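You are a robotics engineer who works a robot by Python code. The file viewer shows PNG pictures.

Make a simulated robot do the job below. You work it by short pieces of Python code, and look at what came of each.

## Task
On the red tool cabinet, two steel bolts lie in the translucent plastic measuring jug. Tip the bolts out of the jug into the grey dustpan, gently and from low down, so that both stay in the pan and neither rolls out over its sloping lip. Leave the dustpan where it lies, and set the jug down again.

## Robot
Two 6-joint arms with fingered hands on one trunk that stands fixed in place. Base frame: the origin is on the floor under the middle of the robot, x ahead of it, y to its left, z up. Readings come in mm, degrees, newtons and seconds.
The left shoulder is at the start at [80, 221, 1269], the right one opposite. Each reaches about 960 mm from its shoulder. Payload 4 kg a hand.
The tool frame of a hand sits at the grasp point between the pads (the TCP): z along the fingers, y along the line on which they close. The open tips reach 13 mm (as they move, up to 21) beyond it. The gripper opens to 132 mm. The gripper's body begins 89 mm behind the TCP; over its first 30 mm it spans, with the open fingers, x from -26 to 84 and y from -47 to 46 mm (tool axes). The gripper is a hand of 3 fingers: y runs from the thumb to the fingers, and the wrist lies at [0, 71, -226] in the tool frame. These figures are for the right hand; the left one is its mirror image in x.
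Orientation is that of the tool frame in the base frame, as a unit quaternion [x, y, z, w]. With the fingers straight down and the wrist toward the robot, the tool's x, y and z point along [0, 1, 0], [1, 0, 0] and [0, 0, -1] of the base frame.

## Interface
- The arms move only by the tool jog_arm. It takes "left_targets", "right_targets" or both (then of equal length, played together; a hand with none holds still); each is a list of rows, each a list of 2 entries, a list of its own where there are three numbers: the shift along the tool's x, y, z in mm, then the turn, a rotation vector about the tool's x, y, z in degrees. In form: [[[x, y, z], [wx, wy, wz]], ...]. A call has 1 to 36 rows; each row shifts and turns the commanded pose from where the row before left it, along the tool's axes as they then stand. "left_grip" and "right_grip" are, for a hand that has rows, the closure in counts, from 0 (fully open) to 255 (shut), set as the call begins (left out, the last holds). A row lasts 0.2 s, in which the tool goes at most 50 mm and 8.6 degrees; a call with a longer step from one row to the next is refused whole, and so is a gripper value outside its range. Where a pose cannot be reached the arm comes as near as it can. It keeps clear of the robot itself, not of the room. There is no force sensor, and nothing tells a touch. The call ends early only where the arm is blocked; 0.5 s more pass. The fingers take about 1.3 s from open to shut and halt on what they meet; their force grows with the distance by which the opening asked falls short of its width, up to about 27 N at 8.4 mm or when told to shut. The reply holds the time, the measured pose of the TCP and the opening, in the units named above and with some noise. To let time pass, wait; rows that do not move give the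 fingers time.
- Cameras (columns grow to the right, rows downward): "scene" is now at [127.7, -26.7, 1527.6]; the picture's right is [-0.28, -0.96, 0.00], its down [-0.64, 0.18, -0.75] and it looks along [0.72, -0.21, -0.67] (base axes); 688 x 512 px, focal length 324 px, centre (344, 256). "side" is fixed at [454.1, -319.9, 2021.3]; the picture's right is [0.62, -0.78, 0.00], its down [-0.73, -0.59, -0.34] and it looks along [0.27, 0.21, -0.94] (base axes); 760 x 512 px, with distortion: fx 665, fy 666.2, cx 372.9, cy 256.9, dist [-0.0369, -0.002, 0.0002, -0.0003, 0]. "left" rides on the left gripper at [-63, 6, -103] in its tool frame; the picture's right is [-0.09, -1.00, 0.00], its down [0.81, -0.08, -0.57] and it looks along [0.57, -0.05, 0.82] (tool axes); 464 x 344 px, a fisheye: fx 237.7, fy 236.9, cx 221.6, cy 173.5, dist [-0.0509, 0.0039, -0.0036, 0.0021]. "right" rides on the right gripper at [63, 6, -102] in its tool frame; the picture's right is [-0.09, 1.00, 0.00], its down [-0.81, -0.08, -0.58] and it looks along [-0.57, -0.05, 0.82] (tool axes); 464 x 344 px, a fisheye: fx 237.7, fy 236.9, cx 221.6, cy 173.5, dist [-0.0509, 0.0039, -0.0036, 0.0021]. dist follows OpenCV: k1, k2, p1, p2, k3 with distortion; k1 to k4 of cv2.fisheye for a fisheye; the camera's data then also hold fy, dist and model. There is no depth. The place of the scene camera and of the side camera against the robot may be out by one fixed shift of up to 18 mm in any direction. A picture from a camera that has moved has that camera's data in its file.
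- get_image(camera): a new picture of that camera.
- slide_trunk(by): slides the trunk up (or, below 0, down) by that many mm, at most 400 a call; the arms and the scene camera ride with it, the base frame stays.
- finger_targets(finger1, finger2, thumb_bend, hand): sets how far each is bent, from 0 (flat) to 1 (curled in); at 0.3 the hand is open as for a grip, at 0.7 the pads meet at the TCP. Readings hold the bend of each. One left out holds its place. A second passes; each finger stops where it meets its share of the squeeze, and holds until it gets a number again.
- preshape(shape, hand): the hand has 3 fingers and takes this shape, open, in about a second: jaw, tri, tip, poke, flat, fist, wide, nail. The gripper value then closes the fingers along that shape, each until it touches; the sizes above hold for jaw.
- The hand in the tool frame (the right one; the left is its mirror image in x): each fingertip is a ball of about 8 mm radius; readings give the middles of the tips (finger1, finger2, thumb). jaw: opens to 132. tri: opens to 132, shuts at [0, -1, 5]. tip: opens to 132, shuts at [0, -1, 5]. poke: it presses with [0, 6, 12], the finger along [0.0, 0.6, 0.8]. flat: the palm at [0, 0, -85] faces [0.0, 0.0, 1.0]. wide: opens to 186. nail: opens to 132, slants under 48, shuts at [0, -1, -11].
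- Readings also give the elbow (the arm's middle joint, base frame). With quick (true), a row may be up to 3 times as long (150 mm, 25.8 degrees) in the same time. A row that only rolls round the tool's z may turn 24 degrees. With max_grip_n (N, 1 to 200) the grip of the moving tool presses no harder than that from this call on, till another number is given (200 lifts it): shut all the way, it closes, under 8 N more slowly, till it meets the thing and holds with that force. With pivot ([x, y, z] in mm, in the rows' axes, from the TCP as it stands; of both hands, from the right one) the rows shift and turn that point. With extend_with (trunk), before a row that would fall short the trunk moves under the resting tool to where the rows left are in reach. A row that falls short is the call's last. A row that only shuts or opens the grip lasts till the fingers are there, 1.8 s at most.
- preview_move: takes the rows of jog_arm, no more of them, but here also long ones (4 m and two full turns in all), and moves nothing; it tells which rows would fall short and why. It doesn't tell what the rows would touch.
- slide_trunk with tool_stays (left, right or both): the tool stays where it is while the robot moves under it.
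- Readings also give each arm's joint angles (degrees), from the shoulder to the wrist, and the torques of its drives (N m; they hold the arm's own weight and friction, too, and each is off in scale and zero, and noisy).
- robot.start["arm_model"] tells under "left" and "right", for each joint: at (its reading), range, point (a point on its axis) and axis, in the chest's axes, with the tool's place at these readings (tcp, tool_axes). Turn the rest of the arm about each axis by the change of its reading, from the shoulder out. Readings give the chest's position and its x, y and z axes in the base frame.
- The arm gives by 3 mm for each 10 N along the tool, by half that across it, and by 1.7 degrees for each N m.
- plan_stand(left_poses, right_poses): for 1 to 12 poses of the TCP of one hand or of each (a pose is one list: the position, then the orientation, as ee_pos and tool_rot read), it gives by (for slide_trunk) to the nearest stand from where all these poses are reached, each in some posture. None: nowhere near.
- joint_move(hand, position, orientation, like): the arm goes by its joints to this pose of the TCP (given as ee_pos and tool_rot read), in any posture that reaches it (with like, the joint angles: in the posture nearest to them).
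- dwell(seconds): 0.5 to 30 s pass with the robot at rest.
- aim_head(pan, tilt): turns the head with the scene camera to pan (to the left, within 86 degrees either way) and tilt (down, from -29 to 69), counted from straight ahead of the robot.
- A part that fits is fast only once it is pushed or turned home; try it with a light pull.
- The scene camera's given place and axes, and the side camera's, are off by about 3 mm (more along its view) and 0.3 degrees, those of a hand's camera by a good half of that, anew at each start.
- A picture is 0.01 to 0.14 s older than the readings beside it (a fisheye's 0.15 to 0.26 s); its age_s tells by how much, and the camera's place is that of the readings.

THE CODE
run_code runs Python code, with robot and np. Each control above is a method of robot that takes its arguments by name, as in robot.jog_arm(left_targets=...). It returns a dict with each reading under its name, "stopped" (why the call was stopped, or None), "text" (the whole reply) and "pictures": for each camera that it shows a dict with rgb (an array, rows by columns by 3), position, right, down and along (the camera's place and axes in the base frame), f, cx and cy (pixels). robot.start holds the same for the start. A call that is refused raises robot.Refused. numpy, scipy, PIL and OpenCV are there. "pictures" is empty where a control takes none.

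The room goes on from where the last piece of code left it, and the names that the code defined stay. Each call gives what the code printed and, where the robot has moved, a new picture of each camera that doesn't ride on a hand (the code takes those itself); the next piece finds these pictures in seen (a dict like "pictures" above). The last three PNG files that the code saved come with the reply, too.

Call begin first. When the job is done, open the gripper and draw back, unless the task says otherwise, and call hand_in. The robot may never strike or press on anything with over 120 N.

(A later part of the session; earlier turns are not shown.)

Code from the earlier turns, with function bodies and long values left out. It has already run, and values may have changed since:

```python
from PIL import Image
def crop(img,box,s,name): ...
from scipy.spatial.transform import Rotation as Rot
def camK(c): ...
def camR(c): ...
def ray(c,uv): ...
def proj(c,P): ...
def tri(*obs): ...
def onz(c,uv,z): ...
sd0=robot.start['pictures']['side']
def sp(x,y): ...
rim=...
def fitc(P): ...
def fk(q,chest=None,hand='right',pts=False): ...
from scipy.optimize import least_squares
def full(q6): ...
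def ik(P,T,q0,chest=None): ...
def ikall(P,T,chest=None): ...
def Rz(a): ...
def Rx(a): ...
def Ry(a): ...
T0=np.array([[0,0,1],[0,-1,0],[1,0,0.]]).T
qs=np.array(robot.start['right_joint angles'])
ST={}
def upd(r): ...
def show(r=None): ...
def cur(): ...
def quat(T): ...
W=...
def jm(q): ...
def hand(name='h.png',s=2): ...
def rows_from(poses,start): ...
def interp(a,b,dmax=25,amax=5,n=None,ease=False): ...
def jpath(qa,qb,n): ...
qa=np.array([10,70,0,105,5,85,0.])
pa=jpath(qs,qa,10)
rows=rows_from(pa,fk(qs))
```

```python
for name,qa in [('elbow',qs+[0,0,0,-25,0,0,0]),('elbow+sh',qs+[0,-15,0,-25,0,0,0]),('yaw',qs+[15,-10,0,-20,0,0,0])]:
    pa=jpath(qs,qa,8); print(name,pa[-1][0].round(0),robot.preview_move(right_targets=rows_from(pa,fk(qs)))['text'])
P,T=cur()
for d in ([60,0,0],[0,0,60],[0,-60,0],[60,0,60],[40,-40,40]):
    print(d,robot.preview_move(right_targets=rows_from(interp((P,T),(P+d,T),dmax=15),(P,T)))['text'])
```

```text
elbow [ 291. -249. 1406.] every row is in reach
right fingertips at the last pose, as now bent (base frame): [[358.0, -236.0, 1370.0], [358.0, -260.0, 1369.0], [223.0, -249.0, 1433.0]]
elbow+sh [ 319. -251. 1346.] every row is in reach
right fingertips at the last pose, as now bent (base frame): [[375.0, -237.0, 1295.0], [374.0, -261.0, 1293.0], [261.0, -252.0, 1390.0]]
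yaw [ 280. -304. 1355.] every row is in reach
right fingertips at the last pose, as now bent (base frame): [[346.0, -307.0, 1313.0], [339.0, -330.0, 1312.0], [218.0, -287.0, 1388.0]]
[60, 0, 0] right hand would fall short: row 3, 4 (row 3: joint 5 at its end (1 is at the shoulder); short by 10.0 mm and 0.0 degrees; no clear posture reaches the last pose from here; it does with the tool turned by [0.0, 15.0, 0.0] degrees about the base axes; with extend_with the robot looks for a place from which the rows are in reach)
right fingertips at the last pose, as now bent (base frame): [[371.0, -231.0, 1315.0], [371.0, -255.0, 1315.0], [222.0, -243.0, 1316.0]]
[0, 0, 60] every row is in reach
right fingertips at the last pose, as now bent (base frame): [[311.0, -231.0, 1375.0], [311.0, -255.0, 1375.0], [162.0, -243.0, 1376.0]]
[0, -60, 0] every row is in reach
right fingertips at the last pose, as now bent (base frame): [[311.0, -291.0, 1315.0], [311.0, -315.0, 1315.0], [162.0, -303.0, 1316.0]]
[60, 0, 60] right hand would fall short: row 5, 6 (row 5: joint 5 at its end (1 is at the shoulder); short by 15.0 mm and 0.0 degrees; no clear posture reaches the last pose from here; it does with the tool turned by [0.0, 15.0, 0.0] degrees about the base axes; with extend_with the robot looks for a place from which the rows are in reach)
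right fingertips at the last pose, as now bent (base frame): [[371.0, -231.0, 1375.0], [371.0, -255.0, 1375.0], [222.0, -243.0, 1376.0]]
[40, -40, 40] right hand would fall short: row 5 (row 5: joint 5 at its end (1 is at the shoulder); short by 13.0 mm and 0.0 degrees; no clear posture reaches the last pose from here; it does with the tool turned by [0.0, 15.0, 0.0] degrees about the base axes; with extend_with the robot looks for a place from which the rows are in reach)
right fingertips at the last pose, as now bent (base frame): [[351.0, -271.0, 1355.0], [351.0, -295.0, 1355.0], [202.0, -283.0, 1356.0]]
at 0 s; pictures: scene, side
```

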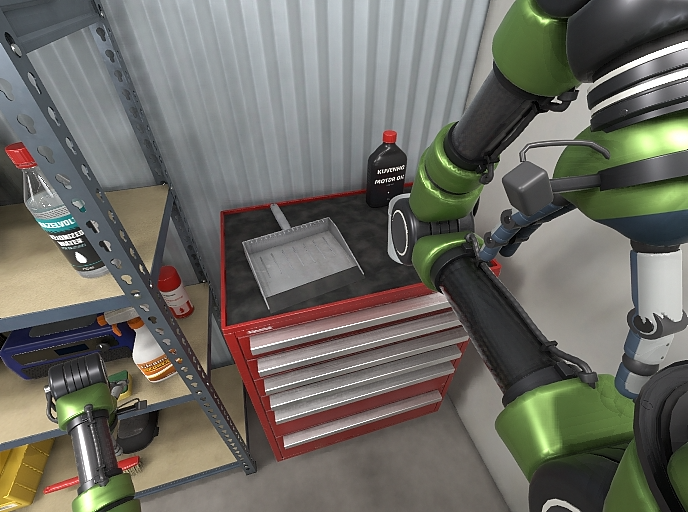

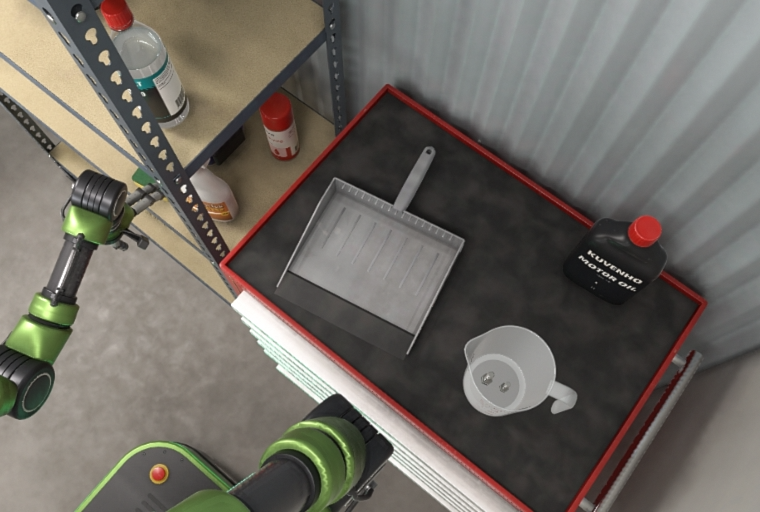

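```python
qa=qs+[6,-25,0,-32,0,-5,0]
pa=jpath(qs,qa,14); rows=rows_from(pa,fk(qs))
t=robot.preview_move(right_targets=rows)['text']; print(pa[-1][0],t)
if t.startswith('every'):
    show(robot.jog_arm(right_targets=rows))
    W=[np.array([15,45,0,105,10,55,0.]),np.array([18,38,0,115,20,12,10.]),np.array([24,30,0,122,35,-35,25.]),np.array([44,16,0,130,89,-89,56.])]
    for w in W:
        try:
            r=jm(w)
            if r['stopped'] or np.abs(np.array(ST['right_joint angles'])-w).max()>15: print('off'); break
        except robot.Refused as e: print('refused',w,e); break
h1=hand()
```

```text
[ 346.01 -283.61 1331.22] every row is in reach
right fingertips at the last pose, as now bent (base frame): [[381.0, -270.0, 1264.0], [377.0, -294.0, 1262.0], [309.0, -282.0, 1394.0]]
t 3.4 stopped None pos [349.2, -283.5, 1328.1] rot [0.638, 0.573, -0.308, -0.412] gap 132.0 bend [0.3, 0.3, 0.3] 
 q [11.6, 54.2, 0.0, 100.9, 3.8, 103.2, -3.0] tau [-0.23, 20.83, 0.28, 3.39, 0.1, -1.02, -0.01] chest [4.0, -0.6, 1269.5] left [574.5, 401.7, 739.0]
refused [ 15.  45.   0. 105.  10.  55.   0.] it found no way there; nothing moved
at 3 s; pictures: scene, side, h.png
```

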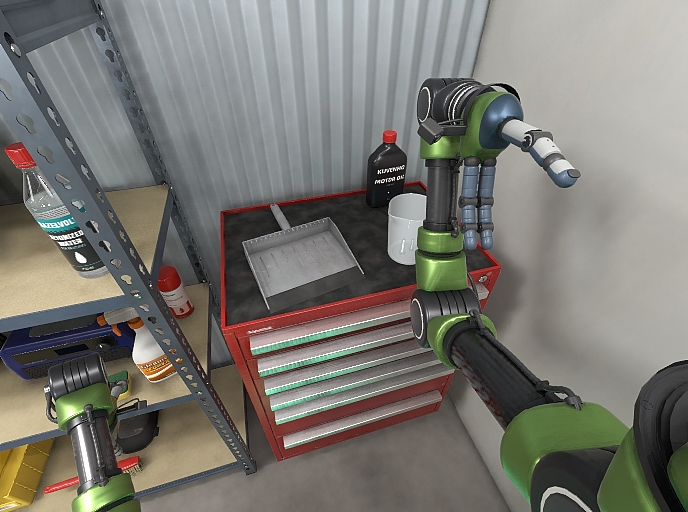

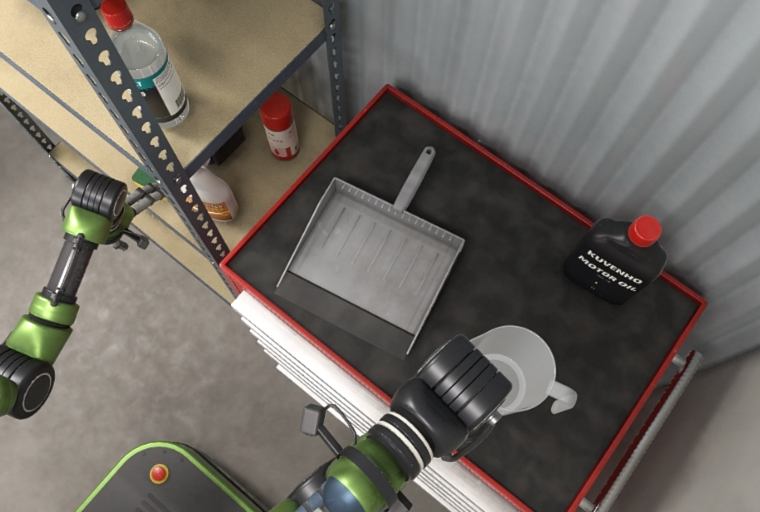

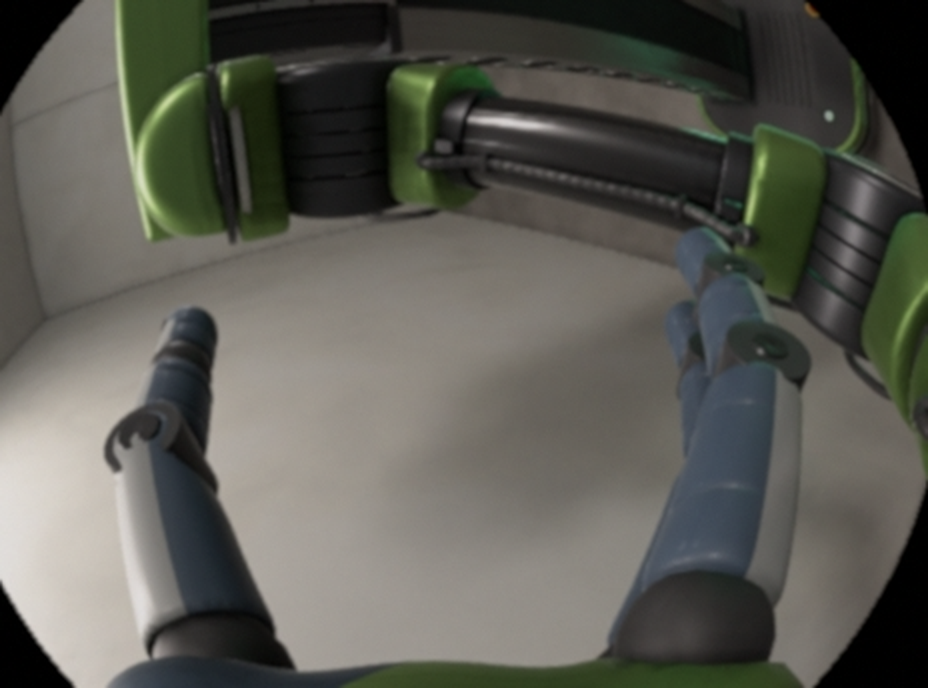

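```python
q0=np.array(ST['right_joint angles'])
W=[q0,np.array([15,45,0,105,4,55,0.]),np.array([18,38,0,115,4,15,0.]),np.array([22,33,0,120,4,-25,0.]),np.array([30,26,0,124,45,-60,30.]),np.array([44,16,0,130,89,-89,56.])]
pa=[]
for a,b,n in zip(W[:-1],W[1:],(7,6,6,8,8)): pa+=jpath(a,b,n)
rows=rows_from(pa,fk(q0,ST['chest position']))
print([ (round(np.linalg.norm(r[0])),round(np.linalg.norm(r[1]),1)) for r in rows])
print([p[0].round(0) for p in pa[::3]])
print(robot.preview_move(right_targets=rows)['text'])
```

```text
[(22, np.float64(7.6)), (22, np.float64(7.6)), (22, np.float64(7.6)), (22, np.float64(7.6)), (22, np.float64(7.6)), (23, np.float64(7.6)), (23, np.float64(7.6)), (18, np.float64(6.2)), (17, np.float64(6.2)), (17, np.float64(6.2)), (17, np.float64(6.2)), (17, np.float64(6.2)), (17, np.float64(6.2)), (23, np.float64(6.7)), (24, np.float64(6.7)), (24, np.float64(6.7)), (25, np.float64(6.7)), (25, np.float64(6.7)), (26, np.float64(6.7)), (24, np.float64(9.2)), (24, np.float64(9.1)), (24, np.float64(9.0)), (23, np.float64(9.0)), (23, np.float64(8.9)), (23, np.float64(8.7)), (23, np.float64(8.6)), (23, np.float64(8.5)), (21, np.float64(7.5)), (21, np.float64(7.3)), (21, np.float64(7.2)), (22, np.float64(7.0)), (23, np.float64(6.9)), (23, np.float64(6.7)), (25, np.float64(6.5)), (26, np.float64(6.3))]
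[array([ 341., -287., 1352.]), array([ 348., -300., 1416.]), array([ 387., -321., 1468.]), array([ 421., -337., 1503.]), array([ 464., -357., 1517.]), array([ 527., -389., 1507.]), array([ 583., -424., 1469.]), array([ 611., -464., 1417.]), array([ 636., -474., 1355.]), array([ 642., -460., 1291.]), array([ 620., -437., 1237.]), array([ 578., -399., 1194.])]
every row is in reach
right fingertips at the last pose, as now bent (base frame): [[573.0, -457.0, 1193.0], [573.0, -457.0, 1169.0], [560.0, -308.0, 1182.0]]
at 3 s; pictures: scene, side
```

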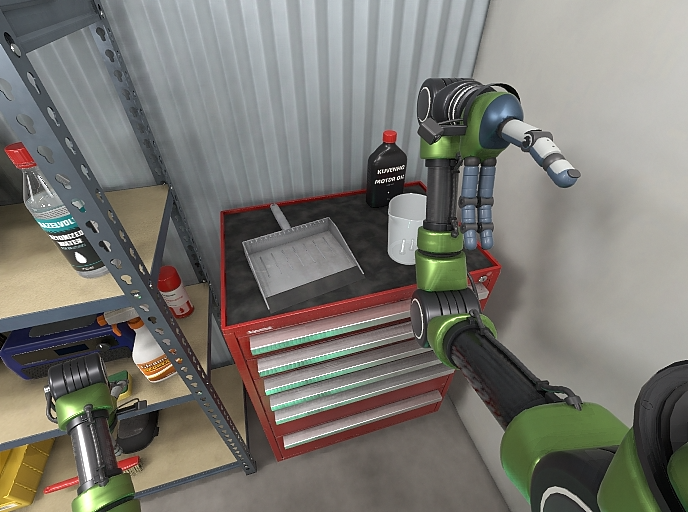

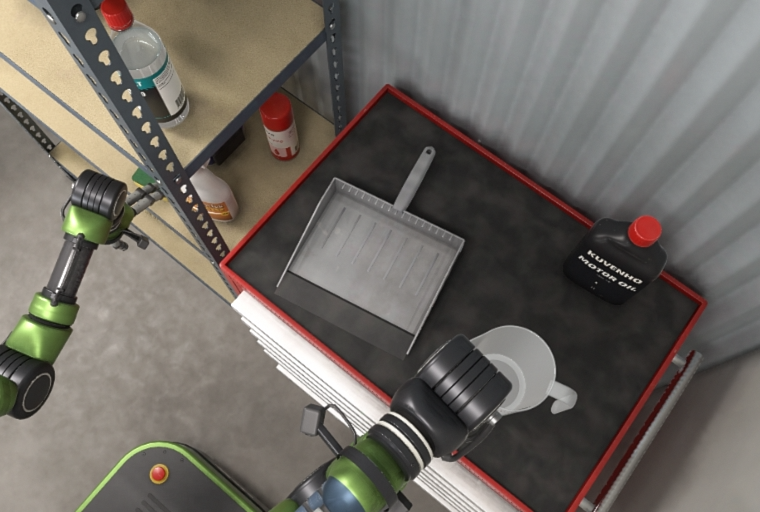

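```python
r=robot.jog_arm(right_targets=rows[:19]); show(r)
```

```text
t 8.5 stopped None pos [585.0, -423.6, 1467.3] rot [0.096, 0.049, 0.583, 0.806] gap 132.0 bend [0.3, 0.3, 0.3] 
 q [22.0, 33.0, 0.0, 120.2, 3.7, -25.4, 0.3] tau [-0.02, 18.66, 0.32, 5.15, 0.18, 0.59, -0.05] chest [3.5, -0.8, 1269.5] left [574.4, 401.6, 739.0]
at 8 s; pictures: scene, side
```

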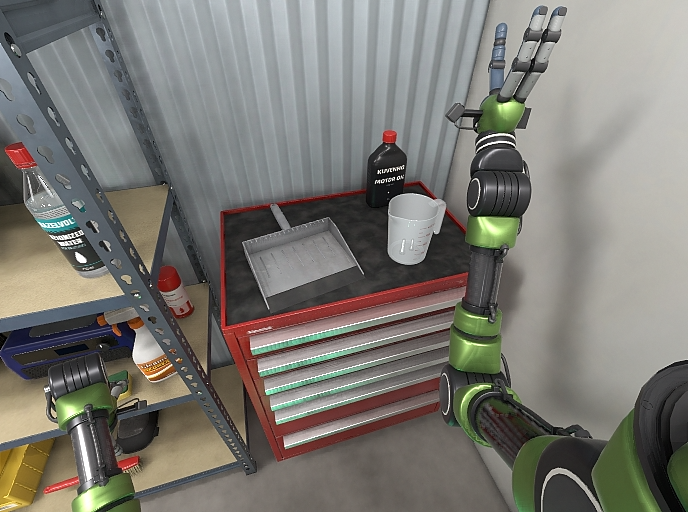

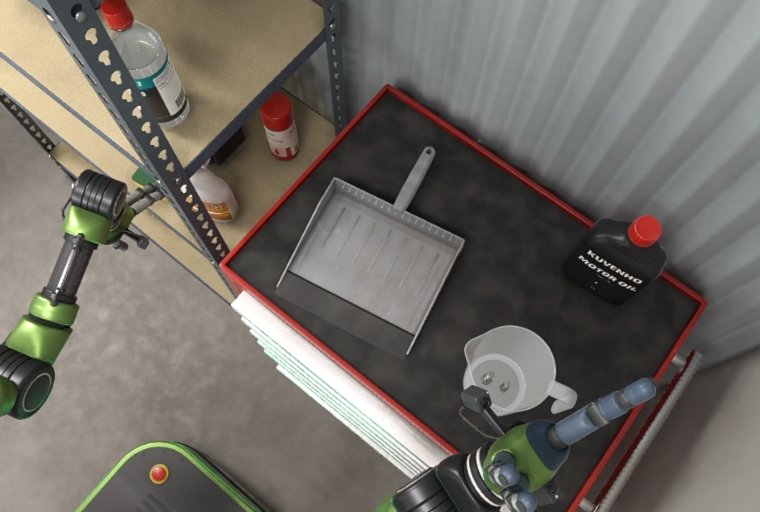

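```python
sc1=seen['scene']; sd1=seen['side']
crop(sc1['rgb'],(370,175,470,275),10,'a.png')
pa=jpath(W[3],W[4],11)+jpath(W[4],W[5],11)
r=robot.jog_arm(right_targets=rows_from(pa,fk(W[3],ST['chest position']))); show(r)
h1=hand()
```

```text
t 13.5 stopped None pos [561.4, -382.9, 1182.1] rot [0.707, 0.026, 0.707, -0.027] gap 132.0 bend [0.3, 0.3, 0.3] 
 q [43.9, 15.8, 0.0, 130.6, 88.7, -88.9, 56.4] tau [-0.58, 13.35, 0.31, 4.91, 0.64, 0.75, -0.24] chest [2.2, -0.1, 1268.1] left [574.4, 401.6, 739.0]
at 14 s; pictures: scene, side, a.png, h.png
```

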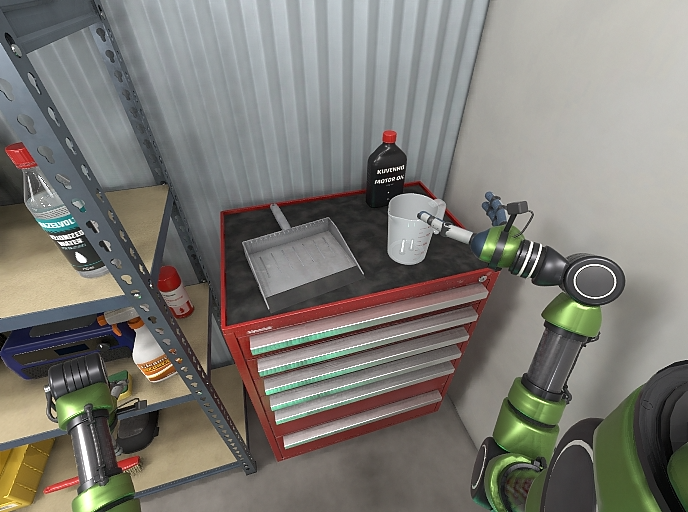

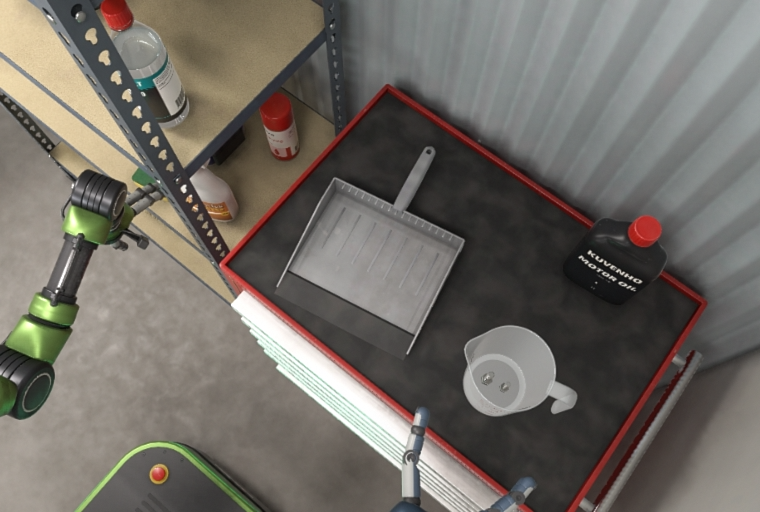

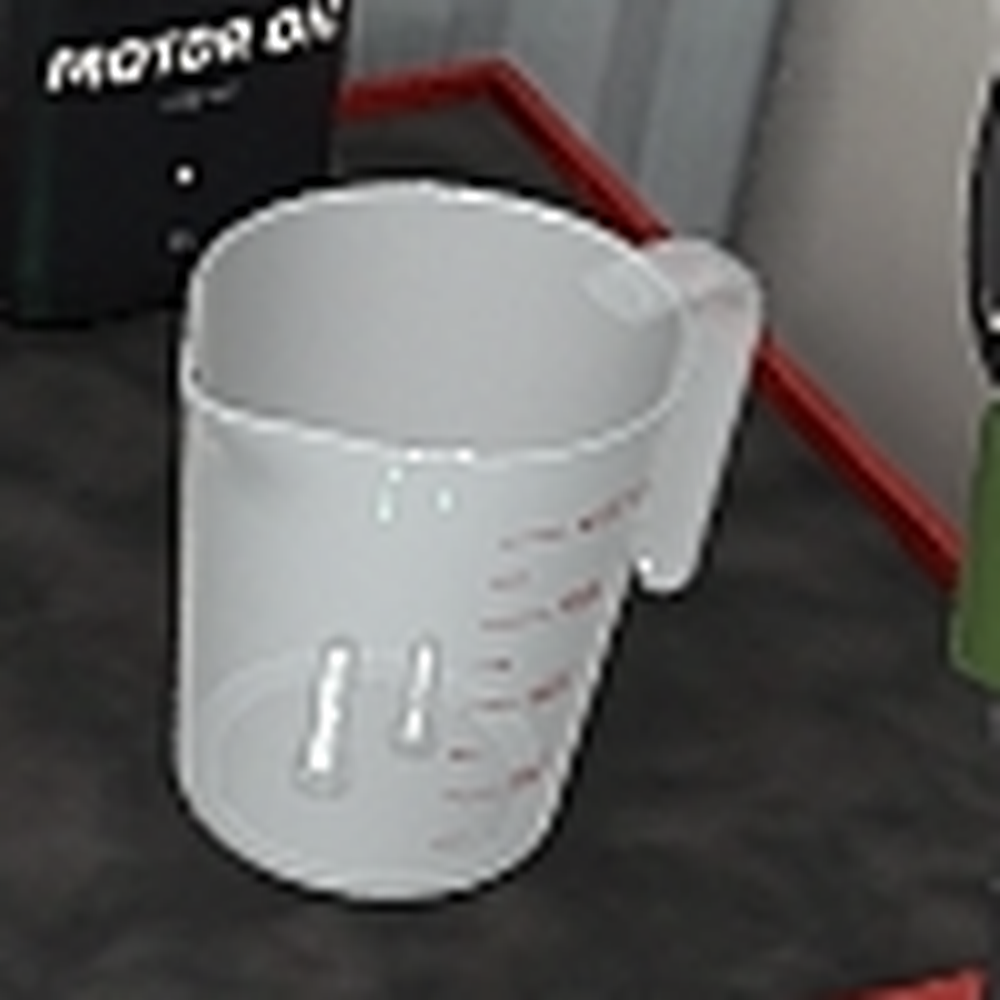

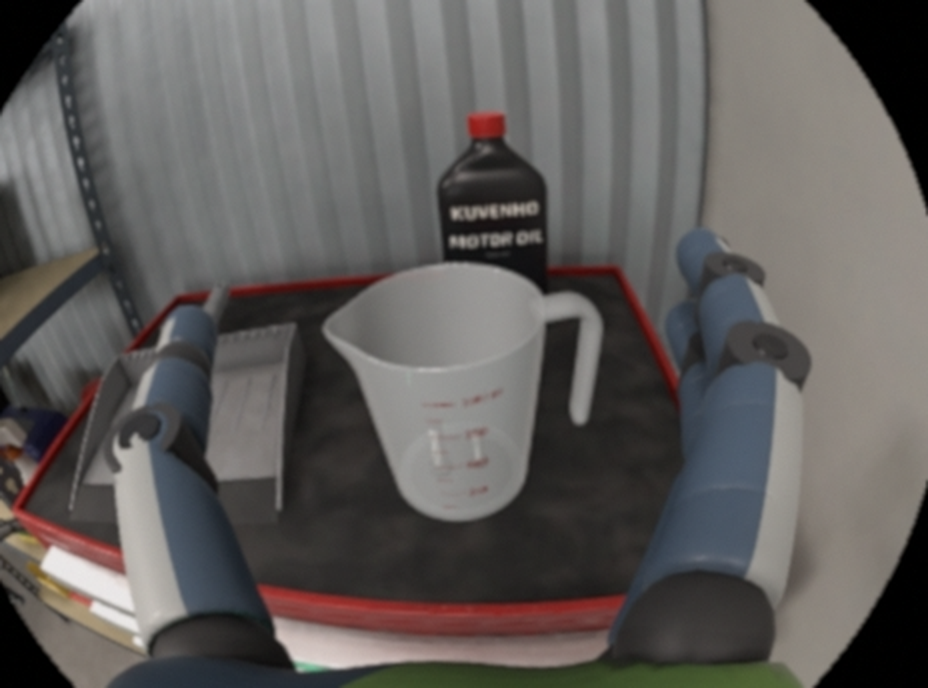

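```python
def chk(poses):
    q=np.array(ST['right_joint angles']);out=[]
    for P,T in poses:
        q,e=ik(np.array(P)-[2,0,0],T,q,ST['chest position']);J=fk(q,ST['chest position'],pts=True)[2];out.append((q,e,J))
    for q,e,J in out[::max(1,len(out)//5)]+out[-1:]: print('  q',q.round(0),'e',round(e,1),'elb',J[3].round(0),'wr',J[5].round(0))
    return max(o[1] for o in out)
def run(poses,**kw):
    rows=rows_from(poses,cur())
    for i in range(0,len(rows),36):
        t=robot.preview_move(right_targets=rows[i:i+36])['text']
        if not t.startswith('every'): print(t); raise RuntimeError('short')
        r=robot.jog_arm(right_targets=rows[i:i+36],**kw); upd(r)
        if r['stopped']: print(r['text']); raise RuntimeError('stopped')
    show(); return r
def goto(P,T,dmax=20,amax=4,**kw): return run(interp(cur(),(np.array(P,float),T),dmax,amax,ease=True),**kw)
chk(interp(cur(),(np.array([600,-440,1060.]),Rz(12)@T0)))
goto([600,-440,1060],Rz(12)@T0)
robot.dwell(seconds=0.5)
h2=hand(s=3)
crop(h1['rgb'],(150,120,320,270),6,'a.png')
```

```text
q [ 44.  15.   0. 126.  90. -90.  52.] e 0.0 elb [ 175. -316.  916.] wr [ 348. -485. 1162.]
  q [ 45.  15.   0. 122.  91. -91.  47.] e 0.0 elb [ 173. -315.  916.] wr [ 357. -499. 1141.]
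  q [ 46.  15.   0. 118.  93. -93.  43.] e 0.0 elb [ 172. -316.  916.] wr [ 365. -513. 1121.]
  q [ 46.  15.   0. 113.  93. -94.  39.] e 0.0 elb [ 172. -318.  916.] wr [ 374. -528. 1101.]
  q [ 46.  16.   0. 109.  94. -96.  35.] e 0.0 elb [ 174. -322.  918.] wr [ 383. -542. 1080.]
  q [ 47.  17.   0. 104.  95. -98.  31.] e 0.0 elb [ 177. -327.  920.] wr [ 392. -556. 1060.]
  q [ 47.  17.   0. 104.  95. -98.  31.] e 0.0 elb [ 177. -327.  920.] wr [ 392. -556. 1060.]
t 16.1 stopped None pos [599.9, -440.7, 1059.3] rot [0.701, 0.074, 0.705, -0.077] gap 132.0 bend [0.3, 0.3, 0.3] 
 q [47.1, 16.7, 0.0, 103.3, 95.2, -97.9, 30.3] tau [-0.15, 15.53, 0.22, 6.63, 0.84, 0.4, -0.23] chest [2.4, -0.4, 1268.1] left [574.4, 401.4, 739.1]
at 17 s; pictures: scene, side, h.png, a.png
```

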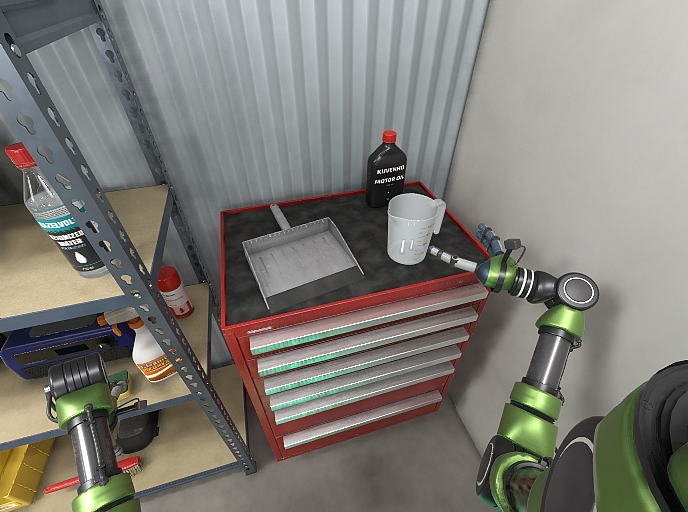

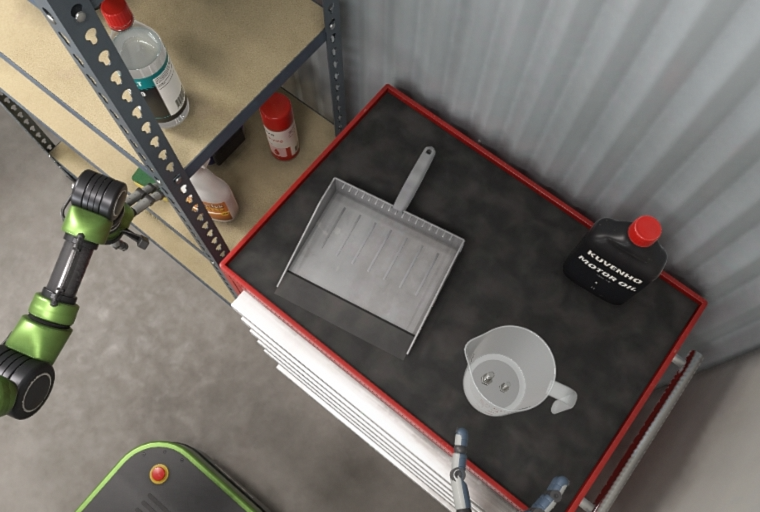

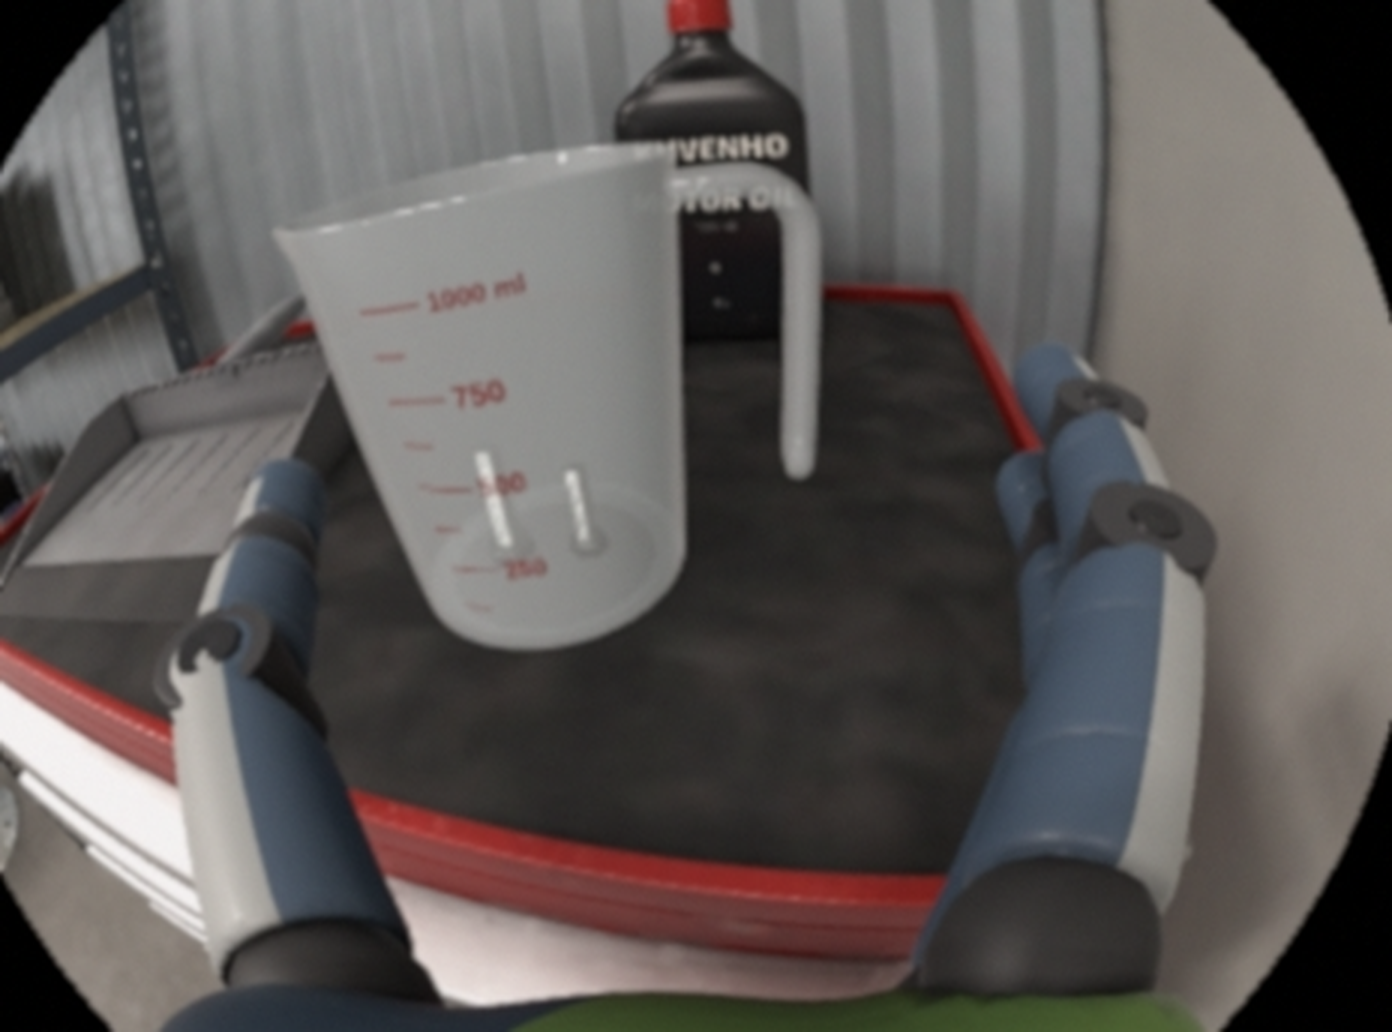

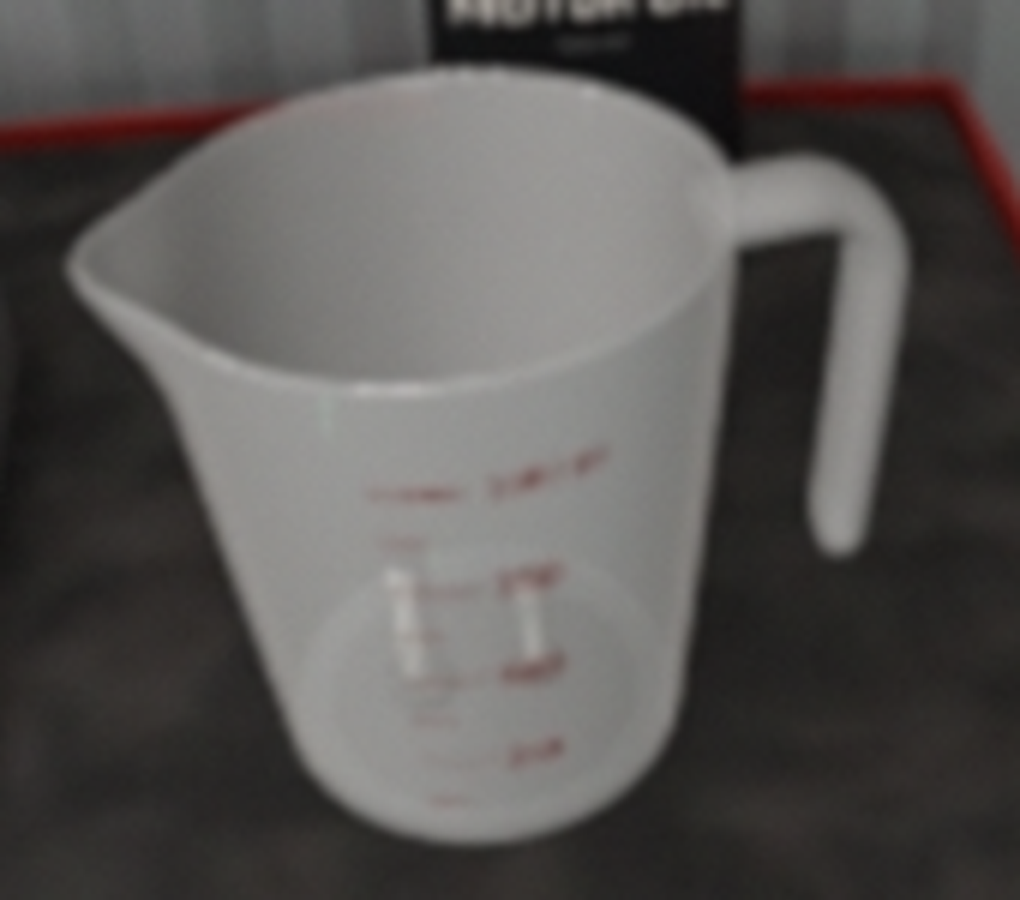

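```python
def cv(pts,o,s): return (np.array(pts,float)+.5)/s-.5+np.array(o)
obs=[
 dict(c=h1,fix=0,rim=cv([(470,70),(590,92),(680,132),(690,290),(600,340),(490,375),(390,390),(290,380),(300,102)],(150,120),6),base=cv([(310,770),(380,825),(470,845),(560,828),(640,775)],(150,120),6),spout=cv((66,265),(150,120),6),hb=cv((838,535),(150,120),6),hl=cv([(846,460),(873,270)],(150,120),6)),
 dict(c=h2,fix=0,rim=cv([(380,213),(430,198)],(0,0),3),base=cv([(440,622),(480,644),(530,651),(590,638),(650,605)],(0,0),3),spout=cv((275,232),(0,0),3),hb=cv((798,466),(0,0),3),hl=cv([(799,420),(802,250)],(0,0),3)),
 dict(c=sd0,fix=1,rim=cv(rim,(420,280),5),base=cv([(216,520),(235,595),(290,660),(360,683)],(420,280),5),spout=cv((224,335),(420,280),5),hb=cv((678,640),(420,280),5),hl=np.zeros((0,2))),
 dict(c=sc1,fix=1,rim=cv([(420,185),(555,217),(640,262),(685,330),(660,405),(580,445),(470,460),(205,265),(290,205)],(370,175),10),base=cv([(220,840),(300,890),(385,902),(480,880),(550,810)],(370,175),10),spout=cv((188,385),(370,175),10),hb=cv((660,565),(370,175),10),hl=np.zeros((0,2)))]
def shifted(c,s): d=dict(c); d['position']=np.array(c['position'])+s; return d
th=np.linspace(0,2*np.pi,721)
def dist2curve(pts,C):
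    out=[]
    for p in pts:
        i=np.argmin(((C-p)**2).sum(1)); i=min(max(i,1),len(C)-2); t=C[i+1]-C[i-1]; t/=np.linalg.norm(t); out.append(t[0]*(p-C[i])[1]-t[1]*(p-C[i])[0])
    return out
def res(x):
    cx,cy,z0,z1,r0,r1,yaw,rs,rh,zh,sl=x[:11]; out=[]
    u=np.array([np.cos(np.radians(yaw)),np.sin(np.radians(yaw)),0]);C=np.array([cx,cy,0]);Z=np.array([0,0,1.])
    for i,o in enumerate(obs):
        c=shifted(o['c'],x[11:14]+(x[14:17] if i==2 else -x[14:17])) if o['fix'] else o['c']
        for key,r_,z in (('rim',r1,z1),('base',r0,z0)):
            out+=dist2curve(o[key],proj(c,np.c_[cx+r_*np.cos(th),cy+r_*np.sin(th),z+0*th]))
        out+=list(proj(c,C+u*rs+Z*z1)[0]-o['spout']); out+=list((proj(c,C-u*rh+Z*zh)[0]-o['hb'])*.7)
        s=np.linspace(-10,120,131)[:,None]
        out+=dist2curve(o['hl'],proj(c,C-u*(rh+sl*s)+Z*(zh+s)))
    out+=list(x[11:14]/20)+list(x[14:17]/6)
    return np.array(out)
s=least_squares(res,[707,-365,955,1105,50,59,103,72,90,1010,0,0,0,0,0,0,0],diff_step=1e-5,x_scale=[1]*10+[.01]+[1]*6)
JX=s.x;print(s.x,np.std(s.fun));print(s.fun.round(1))
```

```text
[ 693.68 -364.74  966.7  1108.43   49.64   57.74  103.55   70.28   93.26  996.3     0.03   -7.7    -1.36   -8.48   -0.79    1.03   -7.21] 0.47936402725189375
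[ 0.7 -0.7 -0.7  0.6 -0.5 -0.3  0.5  0.1 -0.  -0.3 -0.3  0.2  0.1  0.2  0.1 -0.1 -0.4 -0.4 -0.1  0.  -0.2 -1.4 -0.4 -0.3  0.3 -0.2  0.1 -0.6 -1.8  0.   0.
 -0.2  0.   0.7  0.3  0.4  0.2  0.4  0.2 -0.3 -0.5  0.1  0.   0.3 -0.4 -0.1  0.1  0.8 -0.   0.3 -0.9  0.3 -0.3  0.  -0.5 -0.3 -0.3  0.1  0.   0.3 -0.6 -0.4
 -0.4  0.4  0.3 -0.2 -0.   0.4  1.3 -0.5  0.6 -0.4 -0.1 -0.4 -0.1  0.2 -1.2]
at 17 s; pictures: none, as the robot has not moved
```

```python
from PIL import ImageDraw
def over(c,box,s,name,pts=(),lines=(),img=None):
    im=Image.fromarray(np.asarray(c['rgb']).astype('uint8')).crop(box); im=im.resize((int(im.width*s),int(im.height*s)),Image.LANCZOS); d=ImageDraw.Draw(im)
    f=lambda P:(proj(c,P)-np.array(box[:2])+.5)*s-.5
    if len(pts):
        for u,v in f(pts): d.ellipse([u-3,v-3,u+3,v+3],outline=(255,255,0))
    for L in lines: d.line([tuple(p) for p in f(L)],fill=(0,255,0))
    if name: im.save(name)
    return im
P,T=cur(); tips=np.array(ST['right_fingertips'])@T.T+P; print(tips)
over(seen['side'],(430,410,590,512),7,'a.png',tips)
over(seen['scene'],(410,205,540,300),8,'b.png',tips)
over(h2,(0,0,464,344),3,'c.png',tips)
sd2=seen['side'];sc2=seen['scene'];tips2=tips
```

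```text
[[ 620.77 -512.14 1071.16]
 [ 620.67 -512.38 1047.26]
 [ 587.34 -365.96 1059.8 ]]
at 17 s; pictures: a.png, b.png, c.png
```

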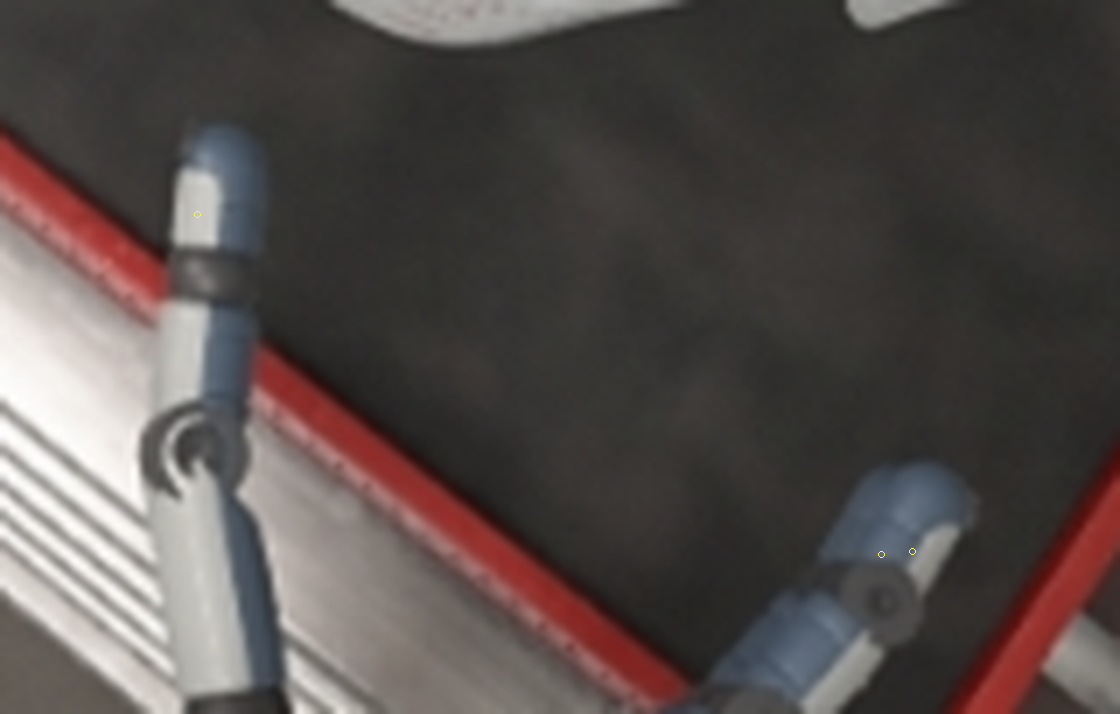

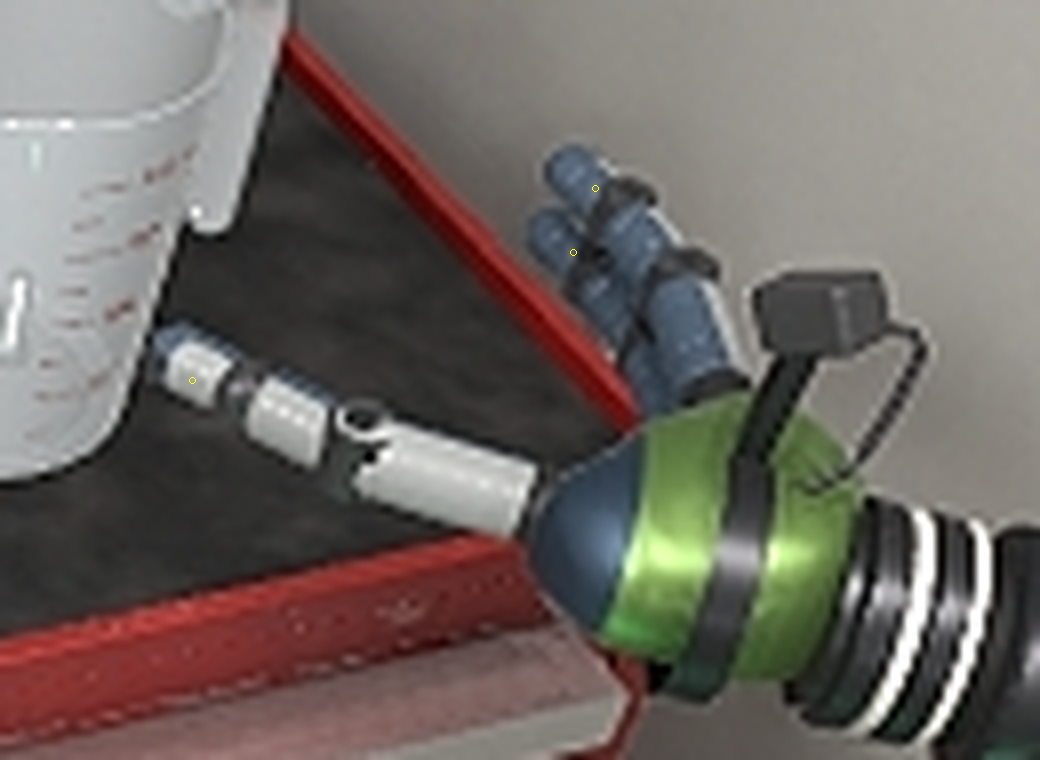

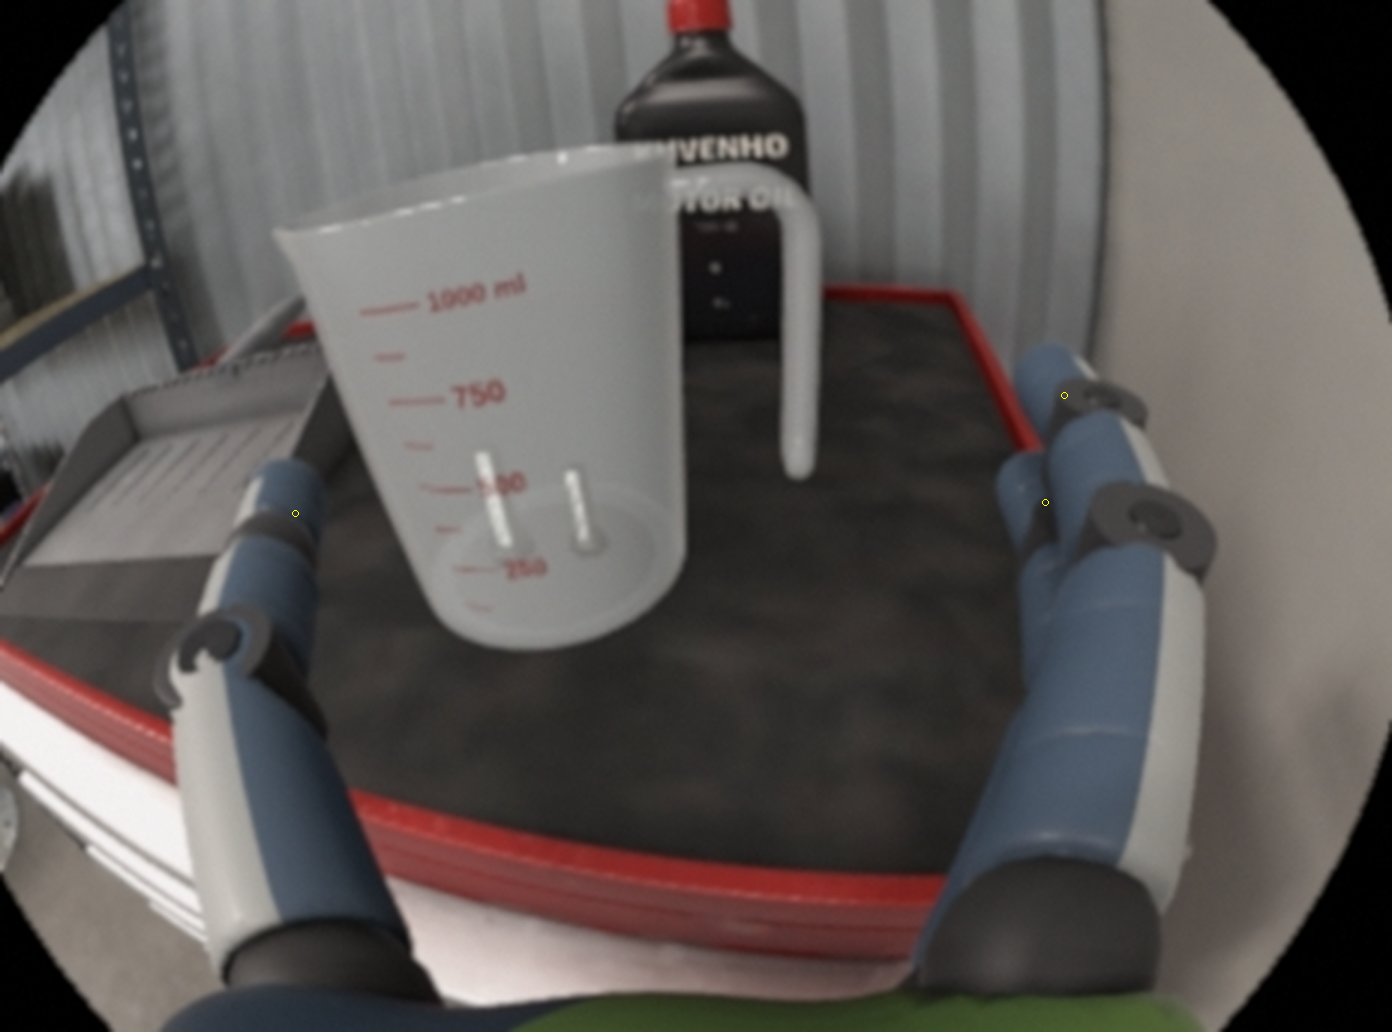

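```python
yaw=13.5
u=np.array([np.cos(np.radians(90+yaw)),np.sin(np.radians(90+yaw)),0]); a=np.array([np.cos(np.radians(yaw)),np.sin(np.radians(yaw)),0])
JC=np.array([JX[0],JX[1],0]); Z=np.array([0,0,1.])
G=JC-u*94.8+Z*1055; TG=Rz(yaw)@T0
print(G)
r=robot.jog_arm(right_targets=[[[0,0,0],[0,0,0]]],right_grip=200); show(r); print(ST['right_fingertips'])
chk(interp(cur(),(G-a*70,TG)))
goto(G-a*70,TG)
robot.dwell(seconds=0.5)
h3=hand(s=3)
sd=robot.get_image(camera='side')['pictures']['side']
crop(sd['rgb'],(440,310,640,512),5,'a.png')
```

```text
[ 715.81 -456.92 1055.  ]
t 19.0 stopped None pos [599.8, -440.7, 1059.5] rot [0.701, 0.073, 0.705, -0.076] gap 28.7 bend [0.62, 0.62, 0.61] 
 q [47.1, 16.7, 0.0, 103.4, 95.1, -97.9, 30.4] tau [-0.52, 15.01, 0.24, 6.77, 0.92, 0.48, -0.21] chest [2.3, -0.4, 1268.1] left [574.4, 401.4, 739.1]
[[11.7, 20.9, 5.6], [-11.8, 21.6, 4.7], [-0.3, -22.1, 4.3]]
  q [ 47.  20.   0.  99.  95. -98.  29.] e 0.0 elb [ 190. -338.  927.] wr [ 409. -570. 1057.]
  q [ 46.  22.   0.  94.  94. -98.  27.] e 0.0 elb [ 202. -350.  936.] wr [ 426. -582. 1056.]
  q [ 46.  25.   0.  89.  94. -98.  25.] e 0.0 elb [ 215. -361.  946.] wr [ 443. -595. 1055.]
  q [ 46.  25.   0.  89.  94. -98.  25.] e 0.0 elb [ 215. -361.  946.] wr [ 443. -595. 1055.]
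t 20.4 stopped None pos [648.5, -471.7, 1055.1] rot [0.705, 0.082, 0.699, -0.085] gap 28.5 bend [0.62, 0.62, 0.61] 
 q [45.7, 25.4, 0.0, 89.8, 93.9, -98.5, 25.8] tau [-0.3, 18.42, 0.19, 6.78, 0.87, 0.51, -0.21] chest [2.6, -0.6, 1268.1] left [574.4, 401.3, 739.2]
at 21 s; pictures: scene, side, h.png, a.png
```

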